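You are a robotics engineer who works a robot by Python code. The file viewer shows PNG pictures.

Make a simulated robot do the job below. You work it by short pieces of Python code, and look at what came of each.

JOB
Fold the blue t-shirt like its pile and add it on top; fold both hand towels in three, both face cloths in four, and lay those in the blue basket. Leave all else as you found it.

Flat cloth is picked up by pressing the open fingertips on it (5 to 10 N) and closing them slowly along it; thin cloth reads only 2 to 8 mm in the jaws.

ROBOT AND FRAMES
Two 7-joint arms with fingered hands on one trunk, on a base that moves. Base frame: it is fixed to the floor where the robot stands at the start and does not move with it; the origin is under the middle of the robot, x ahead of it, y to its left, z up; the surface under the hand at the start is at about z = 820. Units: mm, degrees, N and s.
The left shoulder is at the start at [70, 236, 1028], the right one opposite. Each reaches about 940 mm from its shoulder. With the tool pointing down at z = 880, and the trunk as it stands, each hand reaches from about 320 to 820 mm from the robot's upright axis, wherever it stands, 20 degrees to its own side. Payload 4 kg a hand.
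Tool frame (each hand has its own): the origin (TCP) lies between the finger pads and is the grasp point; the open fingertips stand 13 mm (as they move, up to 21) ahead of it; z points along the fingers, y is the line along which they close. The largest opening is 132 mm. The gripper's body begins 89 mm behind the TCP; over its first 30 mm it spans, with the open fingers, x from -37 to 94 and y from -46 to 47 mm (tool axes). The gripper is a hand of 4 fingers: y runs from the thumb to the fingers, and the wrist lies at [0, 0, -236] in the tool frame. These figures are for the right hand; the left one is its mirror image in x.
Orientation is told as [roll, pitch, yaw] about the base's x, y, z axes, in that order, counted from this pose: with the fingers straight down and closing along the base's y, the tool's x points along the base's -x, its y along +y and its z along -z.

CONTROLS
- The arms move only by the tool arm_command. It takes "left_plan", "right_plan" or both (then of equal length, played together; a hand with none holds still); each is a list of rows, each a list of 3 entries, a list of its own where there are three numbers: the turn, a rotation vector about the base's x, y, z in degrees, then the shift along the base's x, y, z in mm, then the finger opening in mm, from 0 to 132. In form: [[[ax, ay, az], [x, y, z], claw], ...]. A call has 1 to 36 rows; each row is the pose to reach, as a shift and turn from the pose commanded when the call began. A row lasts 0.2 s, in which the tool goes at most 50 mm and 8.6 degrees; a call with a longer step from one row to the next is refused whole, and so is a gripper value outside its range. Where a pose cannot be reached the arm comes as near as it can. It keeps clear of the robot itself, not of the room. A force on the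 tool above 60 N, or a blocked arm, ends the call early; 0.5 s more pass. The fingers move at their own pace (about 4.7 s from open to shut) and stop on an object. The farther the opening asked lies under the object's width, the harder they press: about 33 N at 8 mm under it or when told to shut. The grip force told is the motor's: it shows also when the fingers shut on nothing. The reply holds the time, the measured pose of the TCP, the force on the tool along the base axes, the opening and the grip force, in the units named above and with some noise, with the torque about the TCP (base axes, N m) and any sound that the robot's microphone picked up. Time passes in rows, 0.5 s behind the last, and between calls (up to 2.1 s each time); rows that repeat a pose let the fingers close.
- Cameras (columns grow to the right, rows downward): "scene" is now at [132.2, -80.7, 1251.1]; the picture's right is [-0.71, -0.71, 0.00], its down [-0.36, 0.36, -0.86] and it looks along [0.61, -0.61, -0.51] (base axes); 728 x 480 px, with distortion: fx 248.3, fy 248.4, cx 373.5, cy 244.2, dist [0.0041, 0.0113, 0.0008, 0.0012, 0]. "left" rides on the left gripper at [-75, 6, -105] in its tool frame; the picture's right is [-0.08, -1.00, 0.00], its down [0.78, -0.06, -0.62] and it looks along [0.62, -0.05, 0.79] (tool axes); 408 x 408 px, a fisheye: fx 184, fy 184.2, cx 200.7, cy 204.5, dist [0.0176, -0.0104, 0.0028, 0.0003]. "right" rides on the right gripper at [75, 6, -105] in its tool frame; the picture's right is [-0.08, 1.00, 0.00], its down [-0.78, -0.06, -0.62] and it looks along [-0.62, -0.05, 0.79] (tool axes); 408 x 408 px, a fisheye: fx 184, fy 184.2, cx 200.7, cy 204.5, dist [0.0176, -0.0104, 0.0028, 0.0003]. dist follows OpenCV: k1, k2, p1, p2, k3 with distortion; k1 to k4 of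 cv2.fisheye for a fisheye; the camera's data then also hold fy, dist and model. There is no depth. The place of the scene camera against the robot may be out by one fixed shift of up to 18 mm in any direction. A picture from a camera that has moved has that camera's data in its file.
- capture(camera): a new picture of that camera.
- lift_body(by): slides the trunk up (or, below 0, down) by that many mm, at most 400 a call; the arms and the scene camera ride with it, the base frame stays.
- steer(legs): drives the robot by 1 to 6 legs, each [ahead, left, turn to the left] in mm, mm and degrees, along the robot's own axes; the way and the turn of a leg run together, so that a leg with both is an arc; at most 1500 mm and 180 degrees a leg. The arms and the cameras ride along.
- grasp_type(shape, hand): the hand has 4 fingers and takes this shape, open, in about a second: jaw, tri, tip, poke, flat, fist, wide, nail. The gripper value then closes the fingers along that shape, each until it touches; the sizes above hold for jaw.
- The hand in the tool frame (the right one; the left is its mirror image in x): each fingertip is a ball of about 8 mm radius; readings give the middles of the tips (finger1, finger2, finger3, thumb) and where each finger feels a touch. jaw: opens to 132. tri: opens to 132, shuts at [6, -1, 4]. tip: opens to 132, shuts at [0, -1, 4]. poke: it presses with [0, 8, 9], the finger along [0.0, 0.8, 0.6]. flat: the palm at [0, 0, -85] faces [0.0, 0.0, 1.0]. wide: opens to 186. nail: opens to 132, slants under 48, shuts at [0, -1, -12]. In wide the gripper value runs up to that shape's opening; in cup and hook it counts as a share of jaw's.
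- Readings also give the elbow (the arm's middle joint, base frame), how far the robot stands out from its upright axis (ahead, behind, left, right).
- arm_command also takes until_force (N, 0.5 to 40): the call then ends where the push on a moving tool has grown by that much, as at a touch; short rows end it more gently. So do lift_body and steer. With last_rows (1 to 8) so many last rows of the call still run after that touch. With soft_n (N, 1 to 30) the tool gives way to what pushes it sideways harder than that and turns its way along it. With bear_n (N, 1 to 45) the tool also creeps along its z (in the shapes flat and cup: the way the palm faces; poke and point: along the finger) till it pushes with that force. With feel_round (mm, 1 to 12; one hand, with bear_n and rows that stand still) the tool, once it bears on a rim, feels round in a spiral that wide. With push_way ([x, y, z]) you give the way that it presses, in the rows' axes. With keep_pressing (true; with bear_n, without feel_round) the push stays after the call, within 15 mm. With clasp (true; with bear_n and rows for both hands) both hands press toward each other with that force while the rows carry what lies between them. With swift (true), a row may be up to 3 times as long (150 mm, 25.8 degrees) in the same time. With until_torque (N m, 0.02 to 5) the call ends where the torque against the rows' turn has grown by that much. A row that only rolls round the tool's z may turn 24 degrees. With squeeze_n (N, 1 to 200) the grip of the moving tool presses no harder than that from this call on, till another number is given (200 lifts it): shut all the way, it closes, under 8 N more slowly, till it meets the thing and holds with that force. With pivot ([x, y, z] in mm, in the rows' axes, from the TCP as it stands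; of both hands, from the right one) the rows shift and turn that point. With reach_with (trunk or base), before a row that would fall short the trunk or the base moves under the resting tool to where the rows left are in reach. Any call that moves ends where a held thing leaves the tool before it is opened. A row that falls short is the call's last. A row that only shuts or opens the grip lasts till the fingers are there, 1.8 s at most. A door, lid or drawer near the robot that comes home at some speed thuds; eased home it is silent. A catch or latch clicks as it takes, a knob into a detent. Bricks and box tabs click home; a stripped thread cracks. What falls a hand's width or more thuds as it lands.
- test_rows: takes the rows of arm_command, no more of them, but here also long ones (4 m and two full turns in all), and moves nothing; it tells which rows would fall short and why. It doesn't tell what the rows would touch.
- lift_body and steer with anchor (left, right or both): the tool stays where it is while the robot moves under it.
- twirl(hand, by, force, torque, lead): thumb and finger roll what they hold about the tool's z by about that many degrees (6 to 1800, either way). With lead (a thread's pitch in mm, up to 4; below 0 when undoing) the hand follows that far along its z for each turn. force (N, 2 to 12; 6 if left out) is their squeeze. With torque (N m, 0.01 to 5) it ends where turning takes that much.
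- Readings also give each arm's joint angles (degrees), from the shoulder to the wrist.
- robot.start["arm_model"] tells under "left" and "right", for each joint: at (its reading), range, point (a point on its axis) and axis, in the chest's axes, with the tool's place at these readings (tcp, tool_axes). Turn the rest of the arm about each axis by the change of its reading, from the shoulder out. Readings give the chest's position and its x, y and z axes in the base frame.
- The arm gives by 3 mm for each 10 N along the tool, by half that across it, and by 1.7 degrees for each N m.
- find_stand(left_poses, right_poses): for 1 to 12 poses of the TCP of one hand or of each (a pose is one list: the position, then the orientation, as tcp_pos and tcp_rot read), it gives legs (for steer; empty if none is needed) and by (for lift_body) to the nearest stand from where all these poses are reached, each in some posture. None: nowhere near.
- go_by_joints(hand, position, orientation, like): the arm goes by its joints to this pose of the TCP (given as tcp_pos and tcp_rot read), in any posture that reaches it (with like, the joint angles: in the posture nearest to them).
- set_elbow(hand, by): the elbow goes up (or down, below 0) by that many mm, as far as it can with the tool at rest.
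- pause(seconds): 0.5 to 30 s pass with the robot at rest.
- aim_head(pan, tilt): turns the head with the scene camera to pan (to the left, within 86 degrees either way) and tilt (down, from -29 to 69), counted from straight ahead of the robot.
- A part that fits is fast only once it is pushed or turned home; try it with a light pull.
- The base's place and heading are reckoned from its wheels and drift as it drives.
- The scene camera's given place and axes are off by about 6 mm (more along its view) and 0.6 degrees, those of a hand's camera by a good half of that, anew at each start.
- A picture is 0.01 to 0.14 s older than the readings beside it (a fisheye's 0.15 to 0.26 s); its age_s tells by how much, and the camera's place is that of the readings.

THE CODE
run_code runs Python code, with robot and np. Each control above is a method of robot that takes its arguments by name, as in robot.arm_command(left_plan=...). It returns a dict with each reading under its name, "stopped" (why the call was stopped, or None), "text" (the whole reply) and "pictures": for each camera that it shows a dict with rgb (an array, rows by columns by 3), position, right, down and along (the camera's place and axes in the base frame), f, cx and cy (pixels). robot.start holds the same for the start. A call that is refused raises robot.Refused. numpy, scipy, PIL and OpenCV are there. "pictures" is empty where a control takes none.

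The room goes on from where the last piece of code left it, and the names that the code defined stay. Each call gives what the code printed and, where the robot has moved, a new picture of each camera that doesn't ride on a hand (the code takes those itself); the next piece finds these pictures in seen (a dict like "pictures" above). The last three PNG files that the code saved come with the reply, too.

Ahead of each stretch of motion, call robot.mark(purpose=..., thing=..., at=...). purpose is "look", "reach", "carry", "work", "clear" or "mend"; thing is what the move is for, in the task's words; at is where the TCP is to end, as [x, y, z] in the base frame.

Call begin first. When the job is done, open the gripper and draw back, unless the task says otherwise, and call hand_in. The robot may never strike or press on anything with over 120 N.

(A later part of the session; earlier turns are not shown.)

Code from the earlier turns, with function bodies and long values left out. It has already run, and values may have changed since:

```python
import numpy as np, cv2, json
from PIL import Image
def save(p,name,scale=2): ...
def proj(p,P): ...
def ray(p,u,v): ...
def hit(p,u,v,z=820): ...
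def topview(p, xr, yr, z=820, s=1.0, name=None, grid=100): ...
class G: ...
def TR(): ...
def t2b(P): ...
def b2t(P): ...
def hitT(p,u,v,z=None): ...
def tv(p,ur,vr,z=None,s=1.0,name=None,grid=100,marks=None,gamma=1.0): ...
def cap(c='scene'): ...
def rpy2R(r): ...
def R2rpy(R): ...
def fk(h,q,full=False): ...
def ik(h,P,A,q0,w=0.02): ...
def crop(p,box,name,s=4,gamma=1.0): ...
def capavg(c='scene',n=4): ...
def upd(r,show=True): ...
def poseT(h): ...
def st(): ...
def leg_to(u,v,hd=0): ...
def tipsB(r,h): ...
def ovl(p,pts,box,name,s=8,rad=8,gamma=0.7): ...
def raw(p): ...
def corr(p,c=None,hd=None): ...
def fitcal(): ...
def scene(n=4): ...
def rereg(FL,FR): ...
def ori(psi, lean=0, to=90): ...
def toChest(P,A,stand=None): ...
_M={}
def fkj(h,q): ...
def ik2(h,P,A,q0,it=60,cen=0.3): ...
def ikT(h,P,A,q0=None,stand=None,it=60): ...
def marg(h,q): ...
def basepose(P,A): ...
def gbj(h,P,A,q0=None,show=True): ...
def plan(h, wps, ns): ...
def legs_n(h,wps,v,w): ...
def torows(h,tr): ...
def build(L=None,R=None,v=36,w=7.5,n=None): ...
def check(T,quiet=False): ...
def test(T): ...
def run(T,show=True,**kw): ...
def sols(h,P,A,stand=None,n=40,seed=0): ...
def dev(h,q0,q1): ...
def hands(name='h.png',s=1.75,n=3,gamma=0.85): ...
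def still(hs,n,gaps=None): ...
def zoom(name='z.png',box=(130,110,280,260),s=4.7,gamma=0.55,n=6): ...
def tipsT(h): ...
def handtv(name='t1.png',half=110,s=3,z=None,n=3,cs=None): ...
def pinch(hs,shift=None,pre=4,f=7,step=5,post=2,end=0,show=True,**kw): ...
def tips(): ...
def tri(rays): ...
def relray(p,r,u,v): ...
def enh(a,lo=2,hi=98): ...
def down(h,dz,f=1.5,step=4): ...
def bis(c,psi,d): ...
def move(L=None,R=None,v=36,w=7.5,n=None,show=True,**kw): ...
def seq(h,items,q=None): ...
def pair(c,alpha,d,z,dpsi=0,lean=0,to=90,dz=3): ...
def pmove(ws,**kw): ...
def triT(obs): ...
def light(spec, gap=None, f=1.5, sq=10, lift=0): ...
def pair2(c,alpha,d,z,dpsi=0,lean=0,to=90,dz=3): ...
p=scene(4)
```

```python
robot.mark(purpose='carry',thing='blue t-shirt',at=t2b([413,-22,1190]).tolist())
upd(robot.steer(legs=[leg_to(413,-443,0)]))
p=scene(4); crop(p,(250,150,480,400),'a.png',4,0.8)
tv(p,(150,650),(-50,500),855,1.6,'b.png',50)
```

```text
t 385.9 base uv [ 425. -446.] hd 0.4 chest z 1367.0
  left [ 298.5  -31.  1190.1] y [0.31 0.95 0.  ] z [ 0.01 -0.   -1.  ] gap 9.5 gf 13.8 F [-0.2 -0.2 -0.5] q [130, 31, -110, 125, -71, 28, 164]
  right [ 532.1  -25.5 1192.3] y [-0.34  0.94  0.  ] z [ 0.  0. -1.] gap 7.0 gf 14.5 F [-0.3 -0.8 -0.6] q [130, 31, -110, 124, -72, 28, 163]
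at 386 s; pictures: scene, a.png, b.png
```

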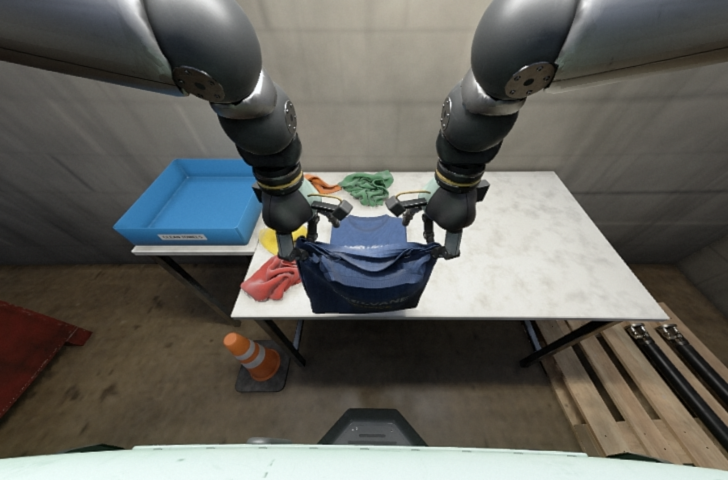

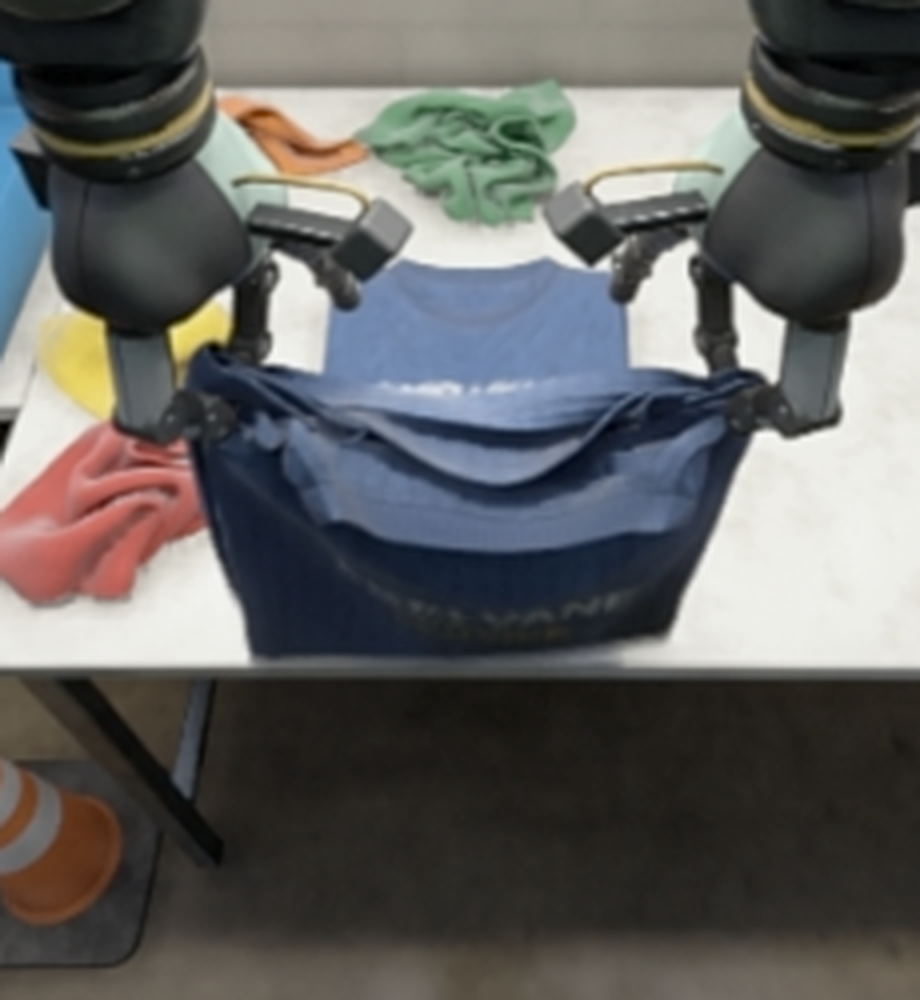

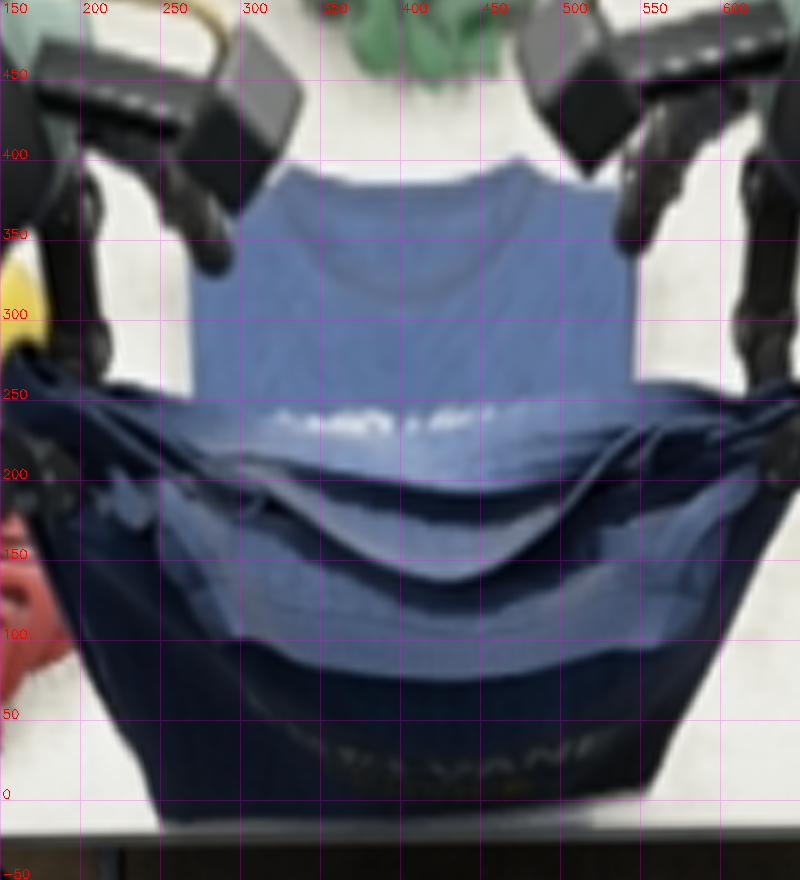

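```python
robot.mark(purpose='carry',thing='blue t-shirt',at=t2b([419,270,975]).tolist())
pmove([pair2((419,-25),0,233,1098,19)],v=30,show=False)
upd(robot.steer(legs=[leg_to(424,-245,0)]))
p=scene(4); crop(p,(250,200,480,450),'a.png',4,0.8)
tv(p,(150,650),(-50,500),855,1.6,'b.png',50)
```

```text
t 390.6 base uv [ 423. -250.] hd 0.3 chest z 1366.7
  left [ 306.8  170.5 1097.8] y [0.34 0.94 0.  ] z [ 0.  0. -1.] gap 8.6 gf 14.5 F [-0.1 -0.6 -0.8] q [120, 28, -116, 125, -66, 15, 164]
  right [ 540.   168.8 1100.2] y [-0.32  0.95 -0.  ] z [-0. -0. -1.] gap 6.8 gf 13.6 F [ 0.1 -0.5 -0.6] q [120, 30, -116, 126, -67, 15, 165]
at 391 s; pictures: scene, a.png, b.png
```

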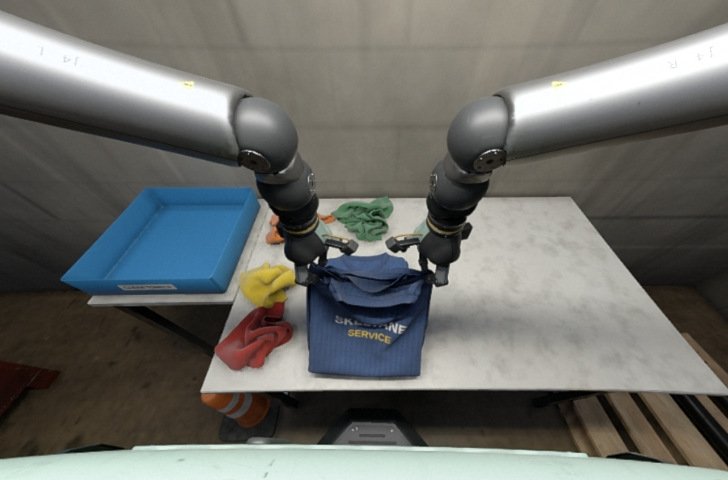

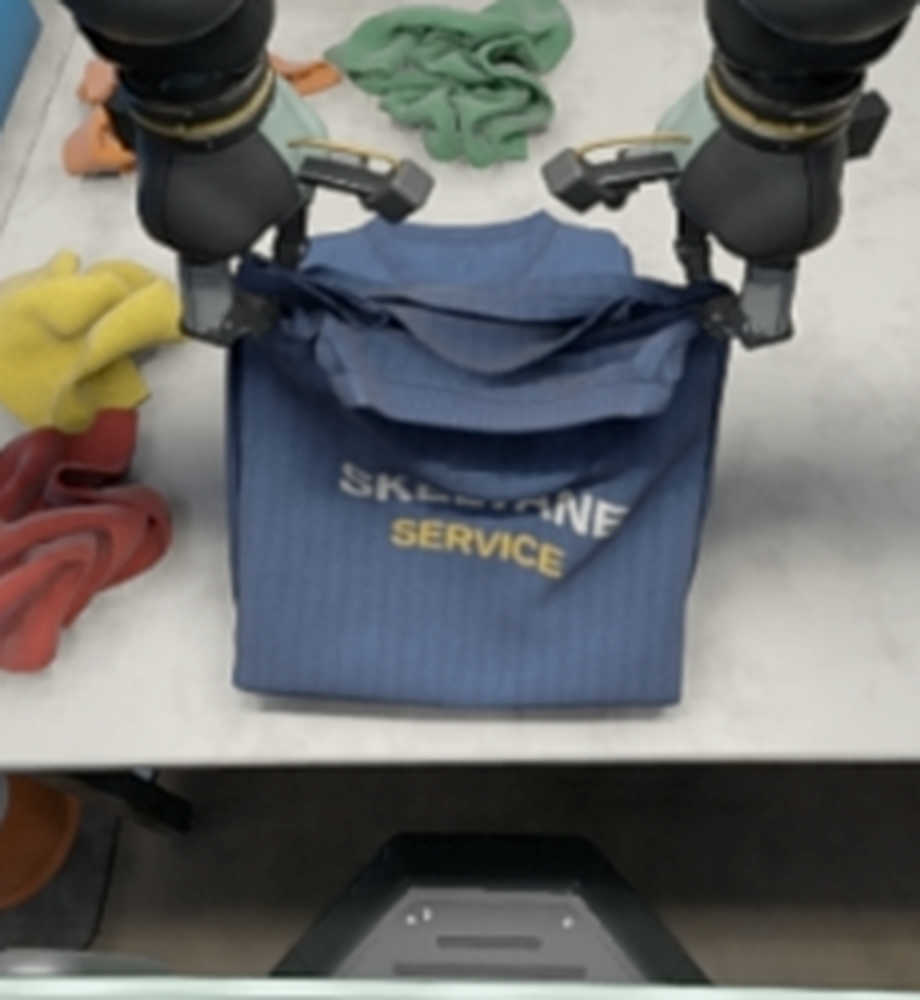

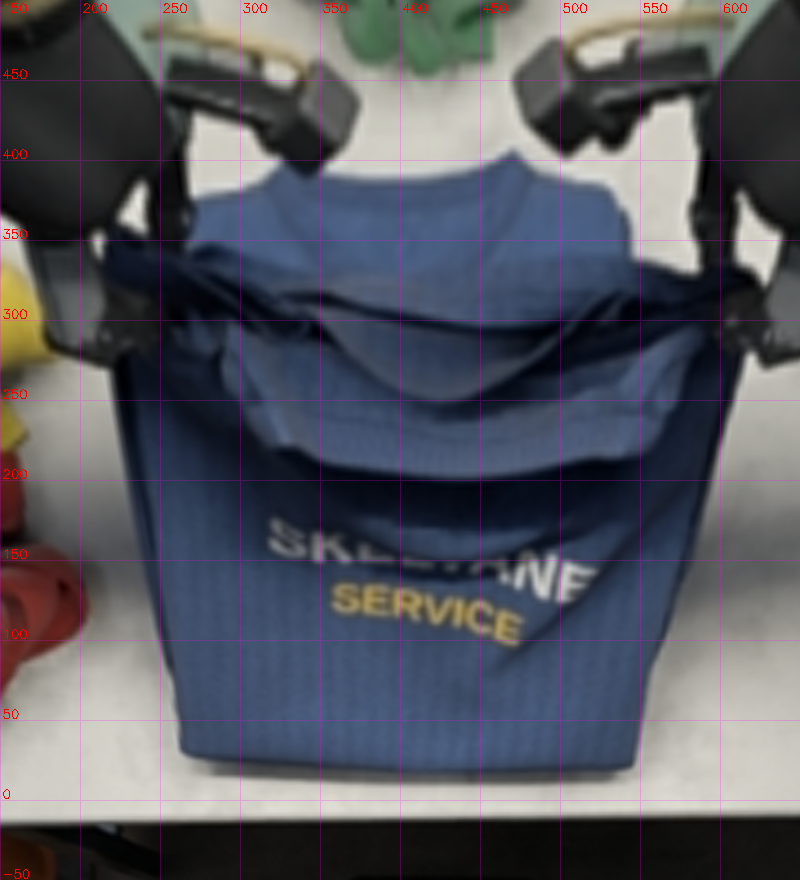

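```python
for h,i in (('left',0),('right',1)):
    it=[]
    for stand,c,z,al,lean in [((423,-250,0,1367),(420,275),1005,0,-12),((423,-250,0,1367),(418,345),895,0,-15),((423,-150,0,1367),(420,275),1005,0,-12),((423,-150,0,1367),(418,345),895,0,-40),((423,-150,0,1367),(418,390),905,0,-35)]:
        w=pair2(c,al,233,z,19,lean)[i]; it.append((stand,np.round(w[0]),w[1]))
    seq(h,it)
```

```text
left (423, -250, 0, 1367) [ 304.  275. 1005.] err 0 0 m 19 [104, 16, -125, 85, -65, 28, 138]
   left (423, -250, 0, 1367) [302. 345. 895.] err 0 0 m 13 [85, -2, -134, 39, -67, 40, 116]
   left (423, -150, 0, 1367) [ 304.  275. 1005.] err 0 0 m 19 [105, 25, -121, 109, -65, 17, 153]
   left (423, -150, 0, 1367) [302. 345. 895.] err 13 3 m 1 [80, -8, -146, 35, -82, 65, 103]
   left (423, -150, 0, 1367) [302. 390. 905.] err 22 4 m 1 [81, -9, -146, 30, -81, 64, 103]
   right (423, -250, 0, 1367) [ 536.  275. 1008.] err 0 0 m 19 [105, 16, -125, 85, -65, 28, 139]
   right (423, -250, 0, 1367) [534. 345. 898.] err 0 0 m 13 [85, -3, -134, 39, -67, 41, 117]
   right (423, -150, 0, 1367) [ 536.  275. 1008.] err 0 0 m 19 [105, 24, -120, 109, -65, 18, 153]
   right (423, -150, 0, 1367) [534. 345. 898.] err 13 3 m 1 [81, -8, -146, 35, -81, 65, 105]
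   right (423, -150, 0, 1367) [534. 390. 908.] err 22 4 m 1 [82, -9, -146, 30, -81, 64, 104]
at 391 s; pictures: none, as the robot has not moved
```

```python
robot.mark(purpose='carry',thing='blue t-shirt',at=t2b([416,340,893]).tolist())
pmove([pair2((419,265),0,234,1008,19,-12),pair2((416,338),0,235,893,19,-15)],v=30)
p=scene(4)
tv(p,(150,650),(-50,500),870,1.6,'b.png',50,gamma=0.8)
hands()
```

```text
t 394.2 base uv [ 423. -250.] hd 0.3 chest z 1367.3
  left [299.3 338.1 893.3] y [ 0.33  0.92 -0.24] z [ 0.   -0.25 -0.97] gap 8.6 gf 14.3 F [-0.1 -1.   0.5] q [86, 2, -129, 47, -67, 34, 119]
  right [534.1 337.5 895.8] y [-0.33  0.91 -0.24] z [ 0.   -0.26 -0.97] gap 6.8 gf 14.1 F [-0.2 -0.1  0.2] q [87, 1, -131, 46, -67, 36, 120]
at 396 s; pictures: scene, b.png, h.png
```

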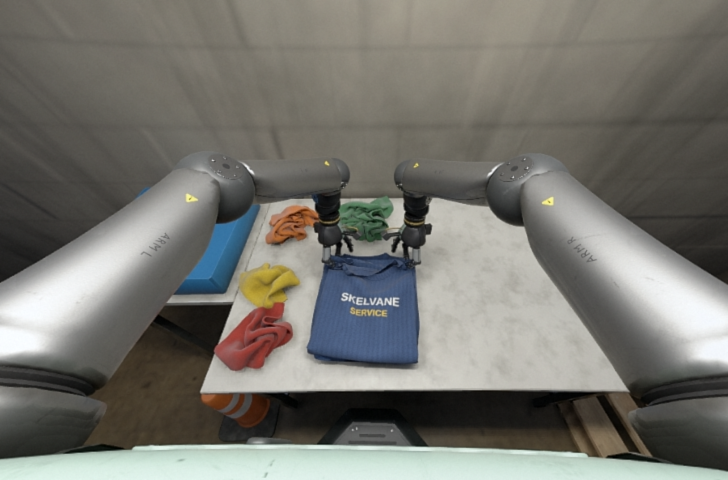

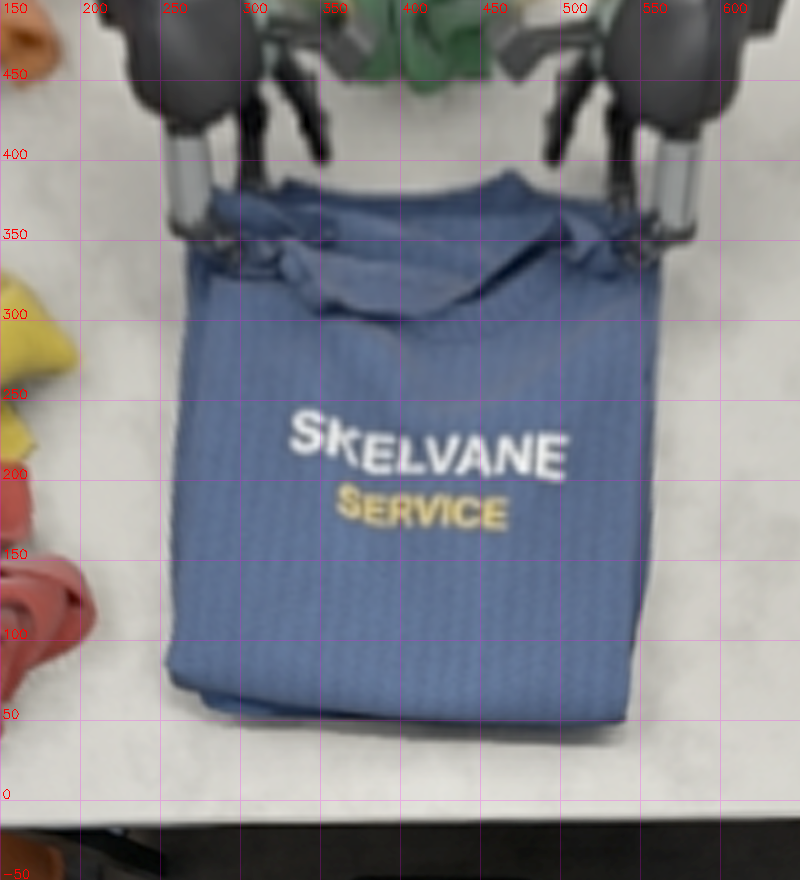

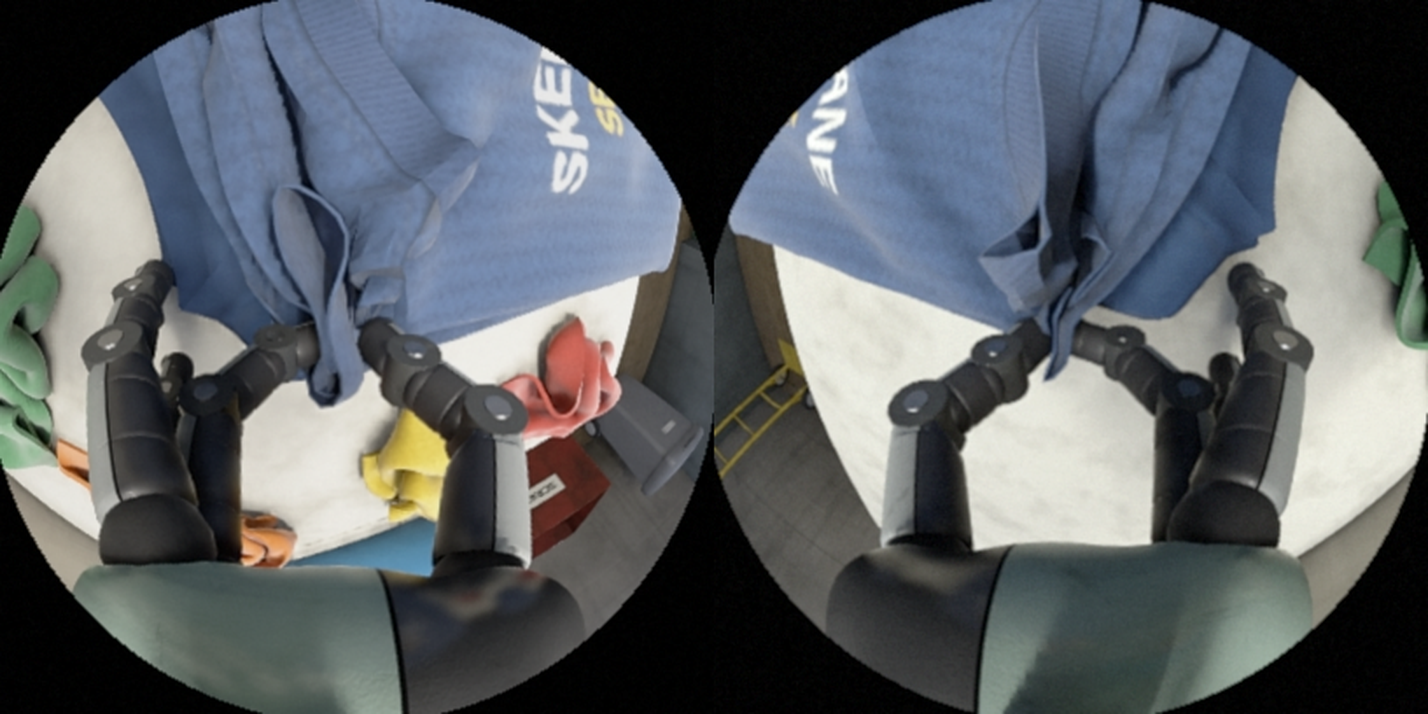

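```python
robot.mark(purpose='carry',thing='blue t-shirt',at=t2b([404,343,886]).tolist())
pmove([pair2((404,343),3,235,886,19,-12)],v=12,show=False)
robot.mark(purpose='clear',thing='blue t-shirt',at=t2b([404,400,960]).tolist())
def wg(w,g): return tuple((x[0],x[1],g) for x in w)
pmove([wg(pair2((404,352),3,237,886,19,-9),24),wg(pair2((404,392),2,245,886,19,0),30),wg(pair2((404,410),0,280,960,19,4),36)],n=[4,4,4])
p=scene(4)
tv(p,(150,650),(-50,500),870,1.6,'b.png',50,gamma=0.8)
hands()
```

```text
t 400.7 base uv [ 423. -250.] hd 0.3 chest z 1365.5
  left [264.9 409.8 960.5] y [0.32 0.95 0.06] z [-0.    0.07 -1.  ] gap 34.5 gf 0.0 F [-0.1 -0.6  0.1] q [96, 15, -123, 65, -61, 14, 125]
  right [544.9 408.8 962.4] y [-0.33  0.94  0.07] z [ 0.    0.07 -1.  ] gap 33.7 gf 0.0 F [ 0.1 -0.1 -0.1] q [95, 12, -121, 64, -62, 14, 126]
at 401 s; pictures: scene, b.png, h.png
```

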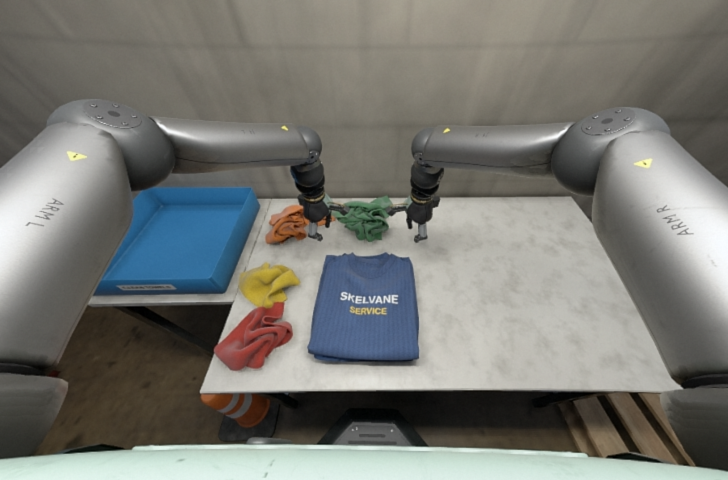

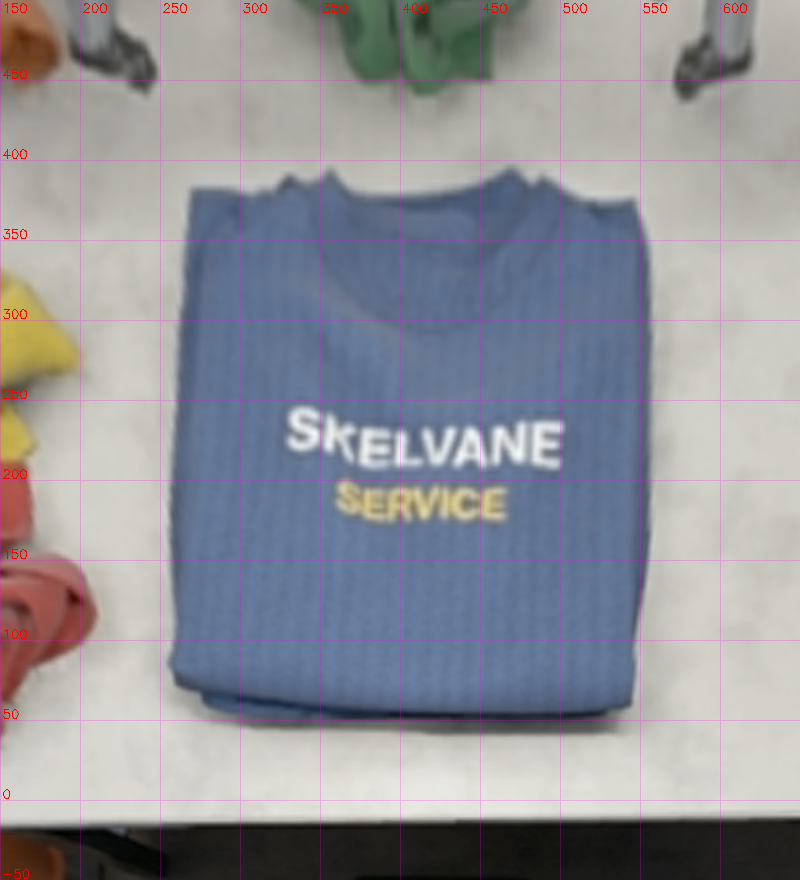

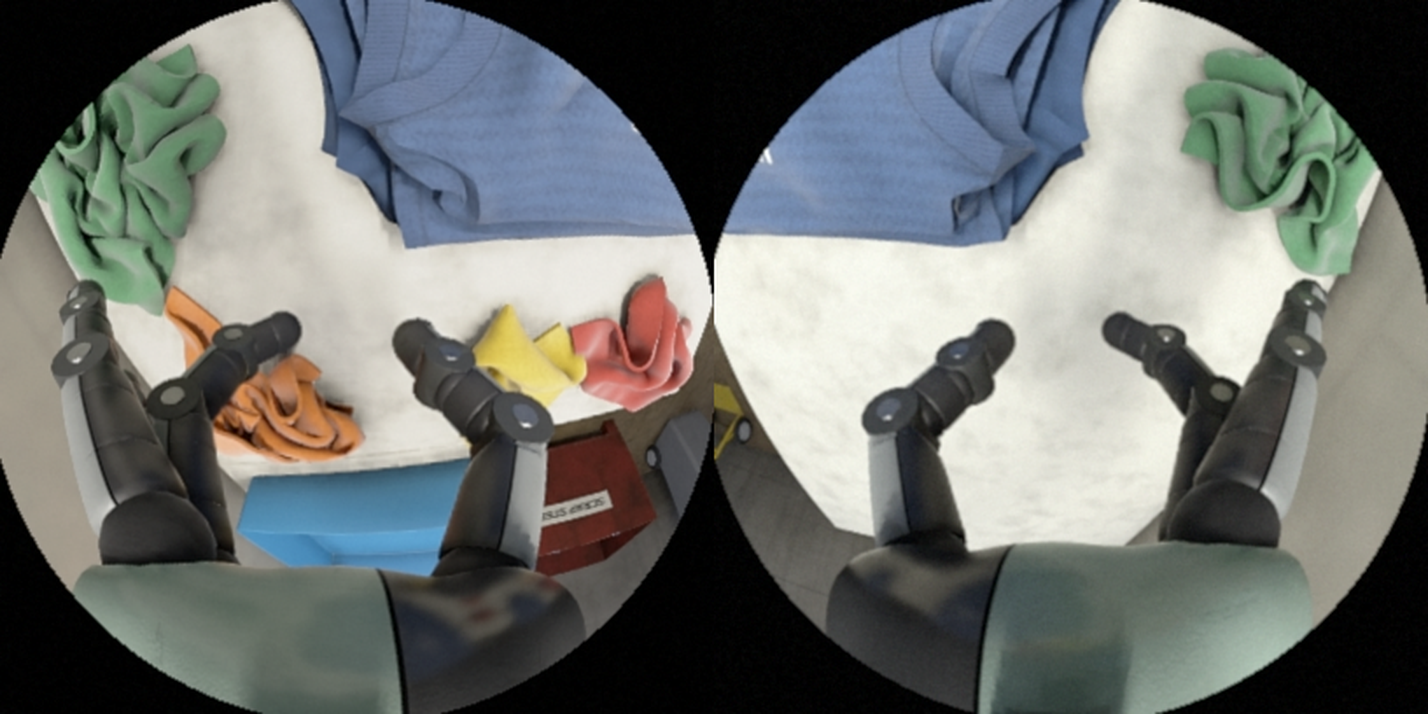

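```python
p=scene(8)
G.L=capavg('left',8); G.R=capavg('right',8)
crop(p,(200,180,420,380),'a.png',5,0.8)
crop(G.L,(0,10,220,280),'b.png',4,0.85)
crop(G.R,(250,10,408,200),'c.png',5,0.85)
```

```text
at 401 s; pictures: a.png, b.png, c.png
```

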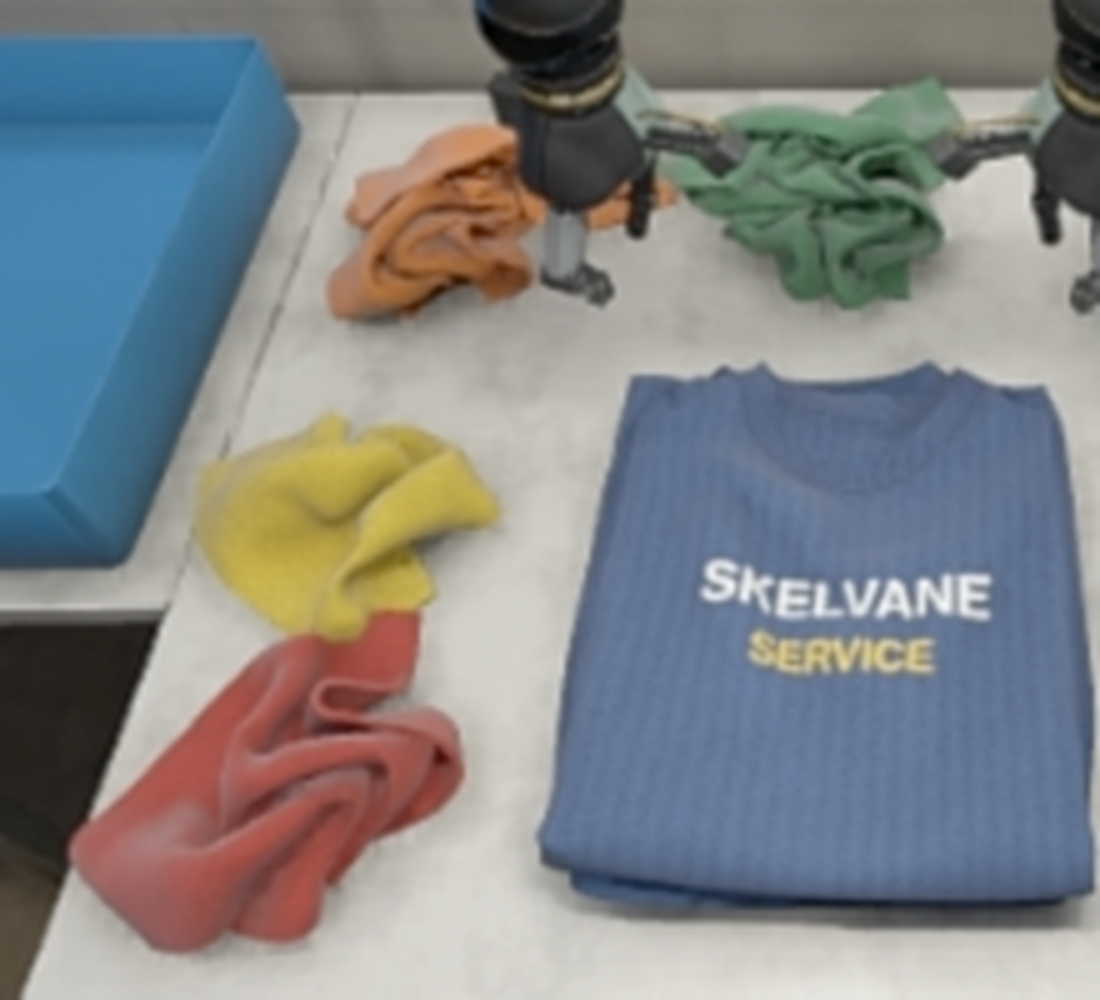

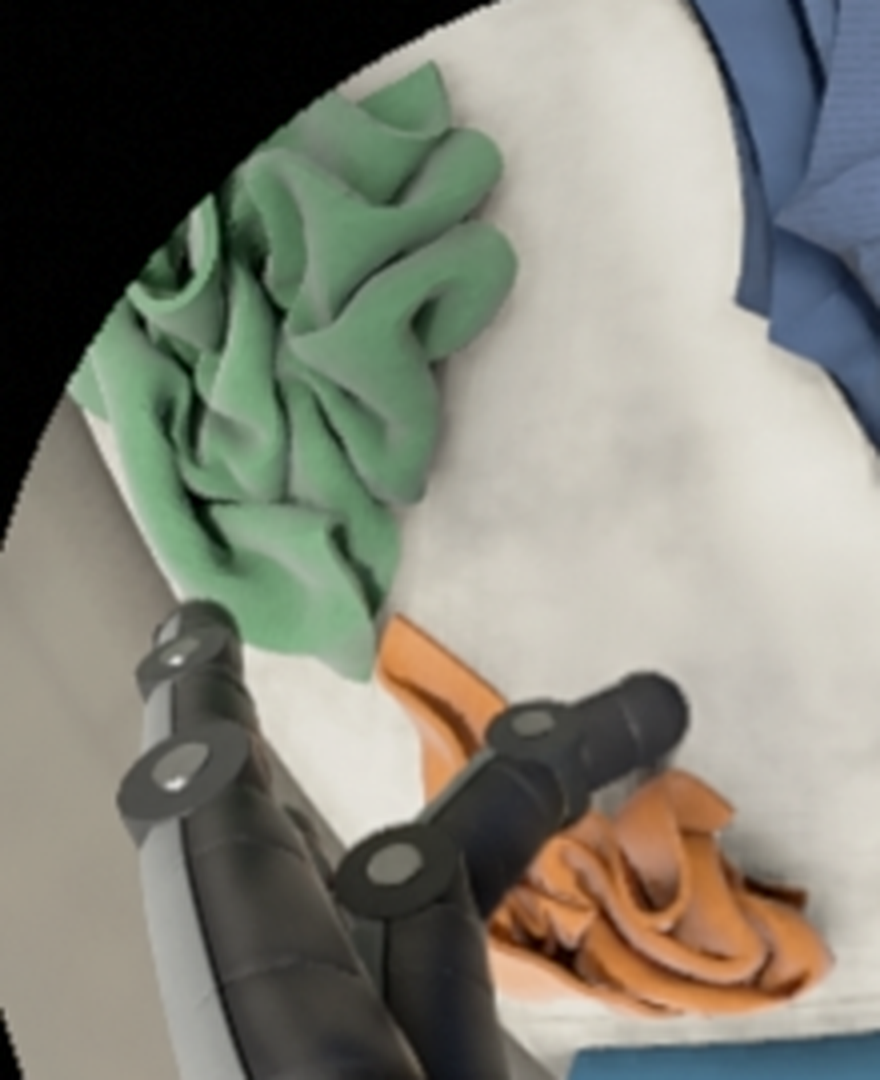

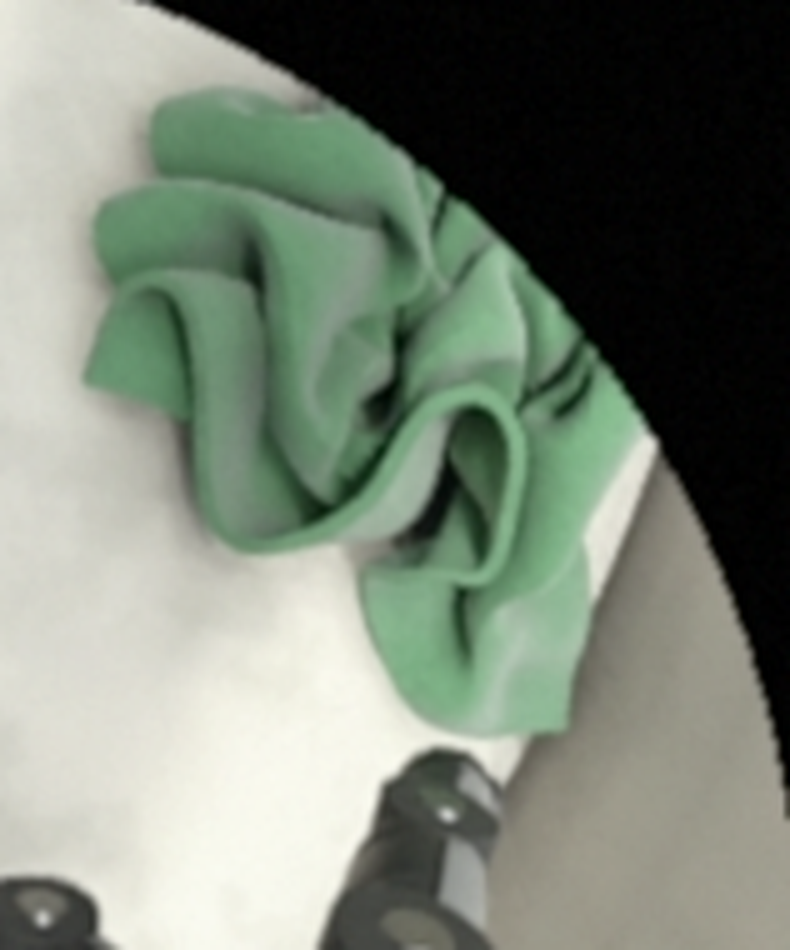

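```python
S=lambda x,y:(p,200+x/5,180+y/5)
Lc=lambda x,y:(G.L,x/4,10+y/4)
Rc=lambda x,y:(G.R,250+x/5,10+y/5)
print('A',triT([S(910,298),Lc(432,62),Rc(85,380)]))
print('B',triT([S(935,78),Rc(567,730)]))
print('C',triT([S(660,160),Lc(368,680)]))
print('orange corner',triT([S(675,203),Lc(398,615)]))
a=tv(G.R,(250,600),(430,780),832,2.5,None,50); b=tv(G.L,(250,600),(430,780),832,2.5,None,50)
Image.fromarray(np.hstack([b,a])).save('a.png')
```

```text
A (array([456., 485., 827.]), [5.8, 4.1, 5.6])
B (array([479., 683., 866.]), [7.0, 7.0])
C (array([279., 537., 915.]), [2.4, 2.4])
orange corner (array([276., 571., 842.]), [3.6, 3.6])
at 401 s; pictures: a.png
```

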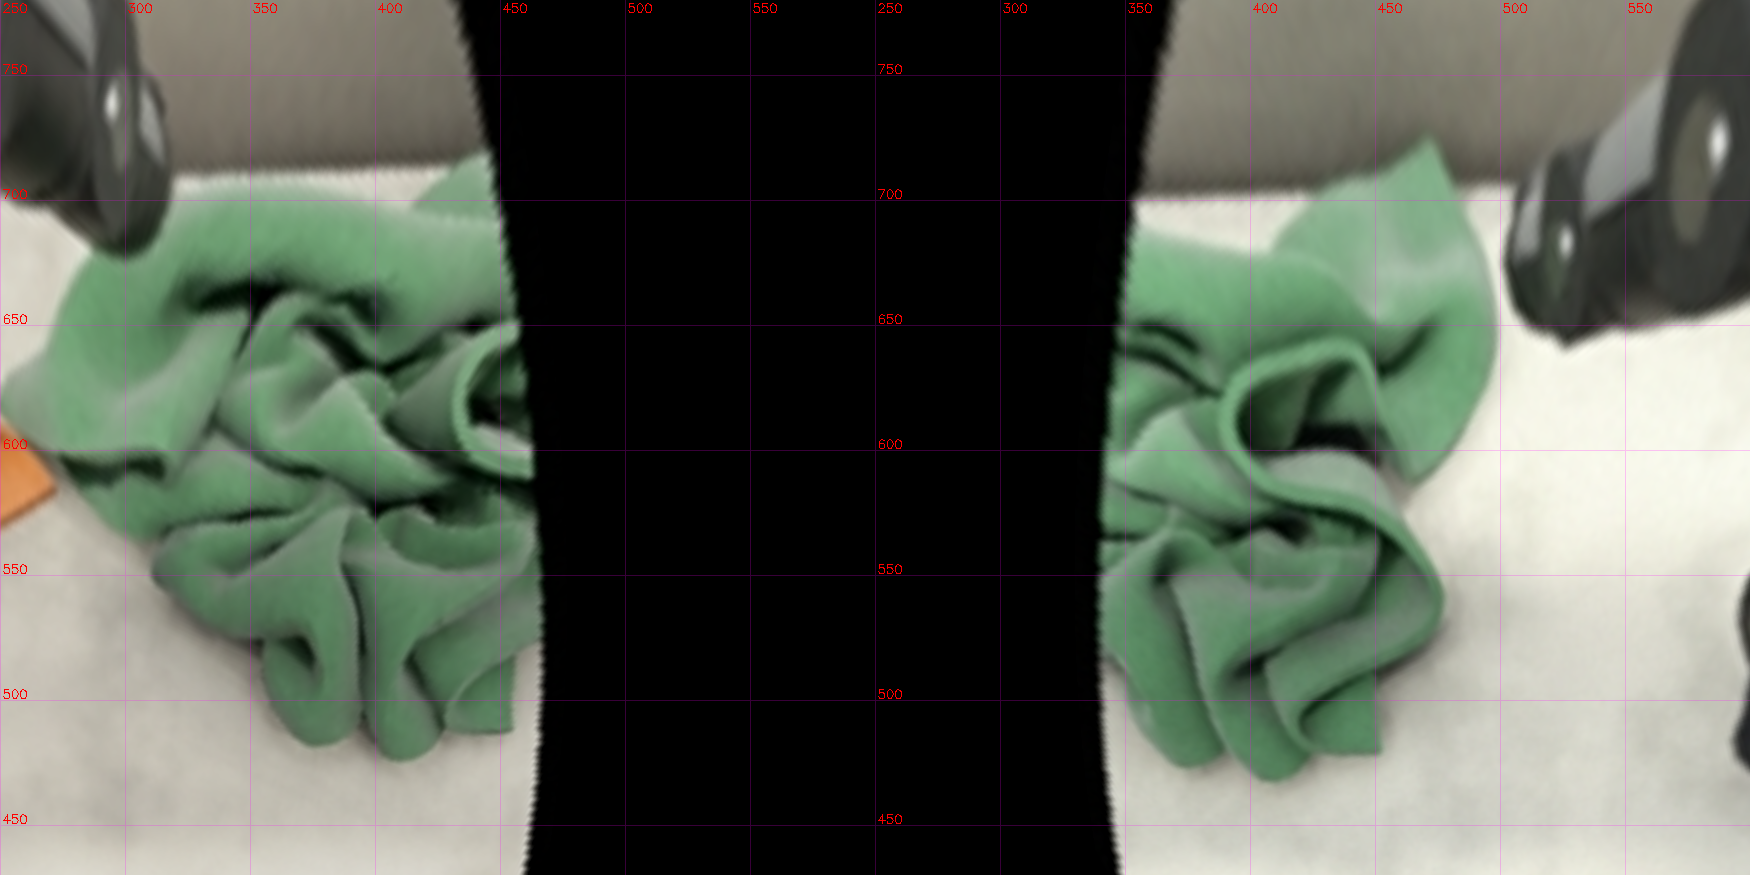

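```python
robot.mark(purpose='reach',thing='green hand towel',at=t2b([445,495,835]).tolist())
upd(robot.steer(legs=[leg_to(430,-70,0)]))
p=scene(6)
G.L=capavg('left',6); G.R=capavg('right',6)
a=tv(G.R,(220,570),(430,780),832,2.5,None,50); b=tv(G.L,(220,570),(430,780),832,2.5,None,50)
Image.fromarray(np.hstack([b,a])).save('a.png')
hands(n=4)
```

```text
t 403.1 base uv [429. -69.] hd 0.0 chest z 1365.4
  left [276.9 595.3 959.1] y [0.32 0.94 0.06] z [-0.    0.07 -1.  ] gap 34.5 gf 0.1 F [-0.2 -0.4  0. ] q [96, 15, -123, 65, -61, 14, 125]
  right [556.7 592.4 961.2] y [-0.32  0.94  0.07] z [ 0.    0.07 -1.  ] gap 33.7 gf 0.0 F [ 0.2 -0.2 -0.1] q [95, 12, -121, 64, -62, 14, 126]
at 403 s; pictures: scene, a.png, h.png
```

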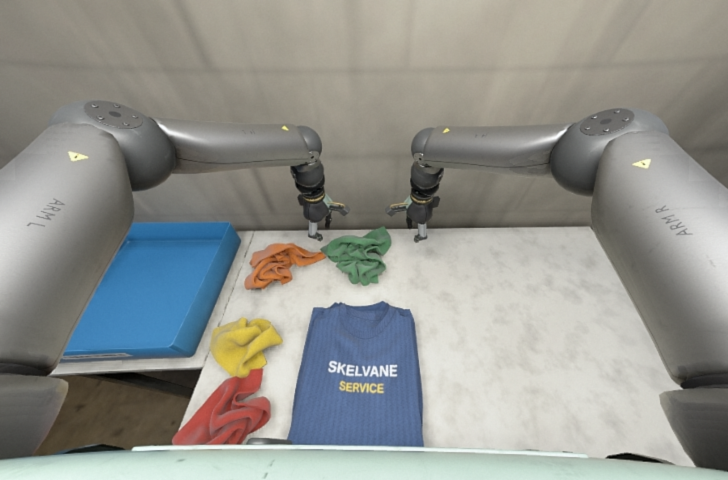

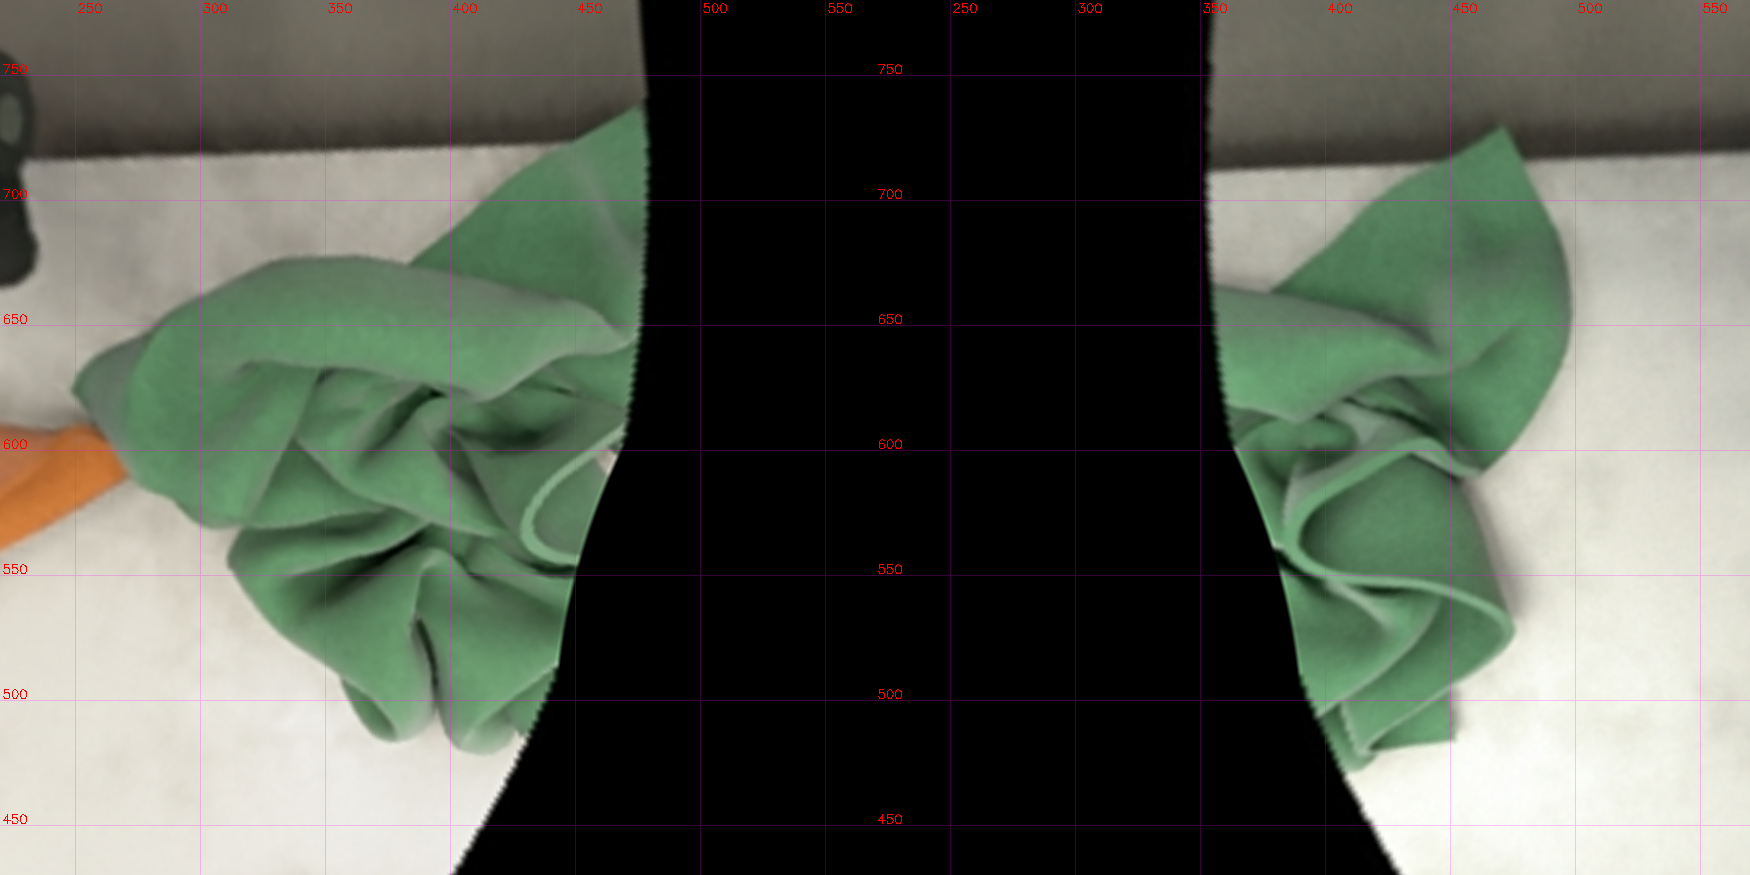

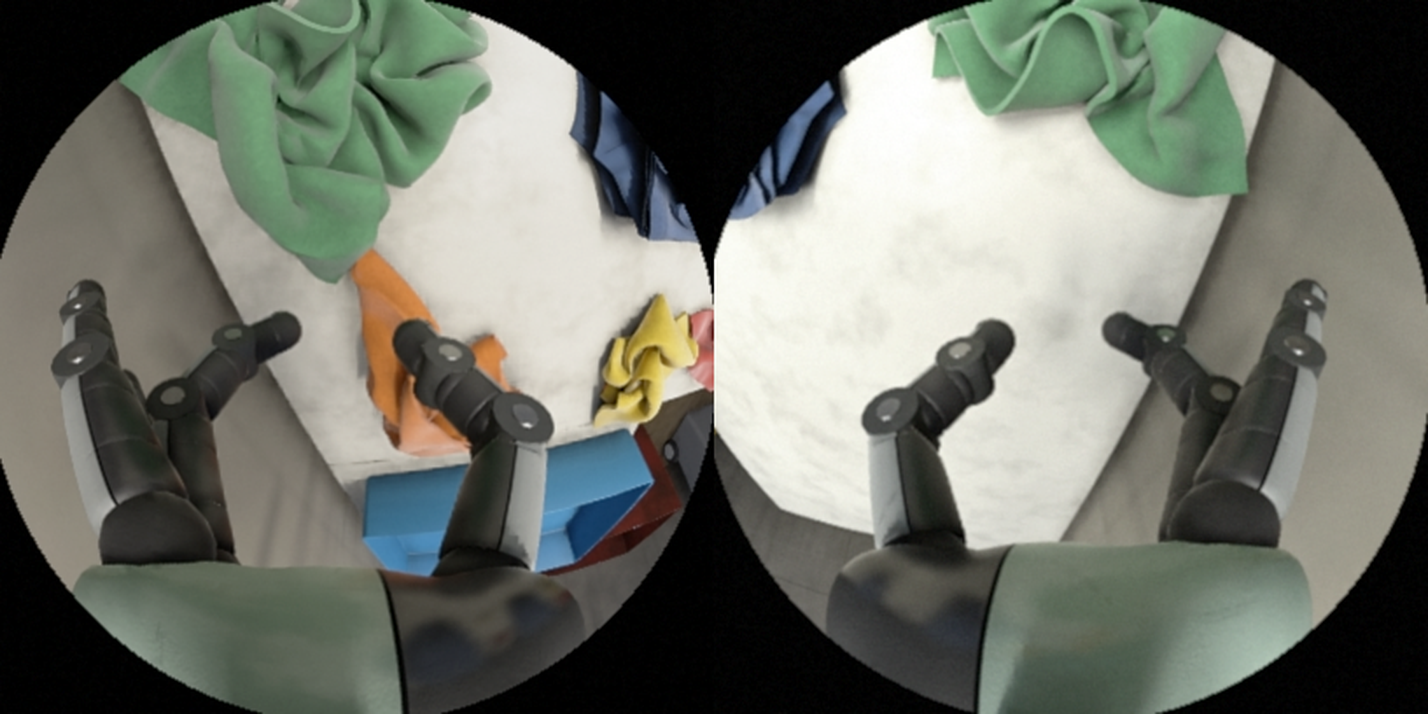

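```python
G.L=capavg('left',16); G.R=capavg('right',16); p=scene(16)
def cropc(p,box,name,s,lo=1,hi=99):
    a=p['rgb'][box[1]:box[3],box[0]:box[2]].astype(float); g=a.mean(2); l,h=np.percentile(g,lo),np.percentile(g,hi)
    a=np.clip((a-l*0.8)/(h-l*0.8),0,1)*255
    Image.fromarray(a.astype(np.uint8)).resize((int(a.shape[1]*s),int(a.shape[0]*s)),Image.BICUBIC).save(name)
cropc(G.L,(110,60,260,200),'a.png',7,1,65)
cropc(p,(240,220,400,300),'b.png',9,1,65)
cropc(G.R,(110,0,320,125),'c.png',7,1,65)
```

```text
at 403 s; pictures: a.png, b.png, c.png
```

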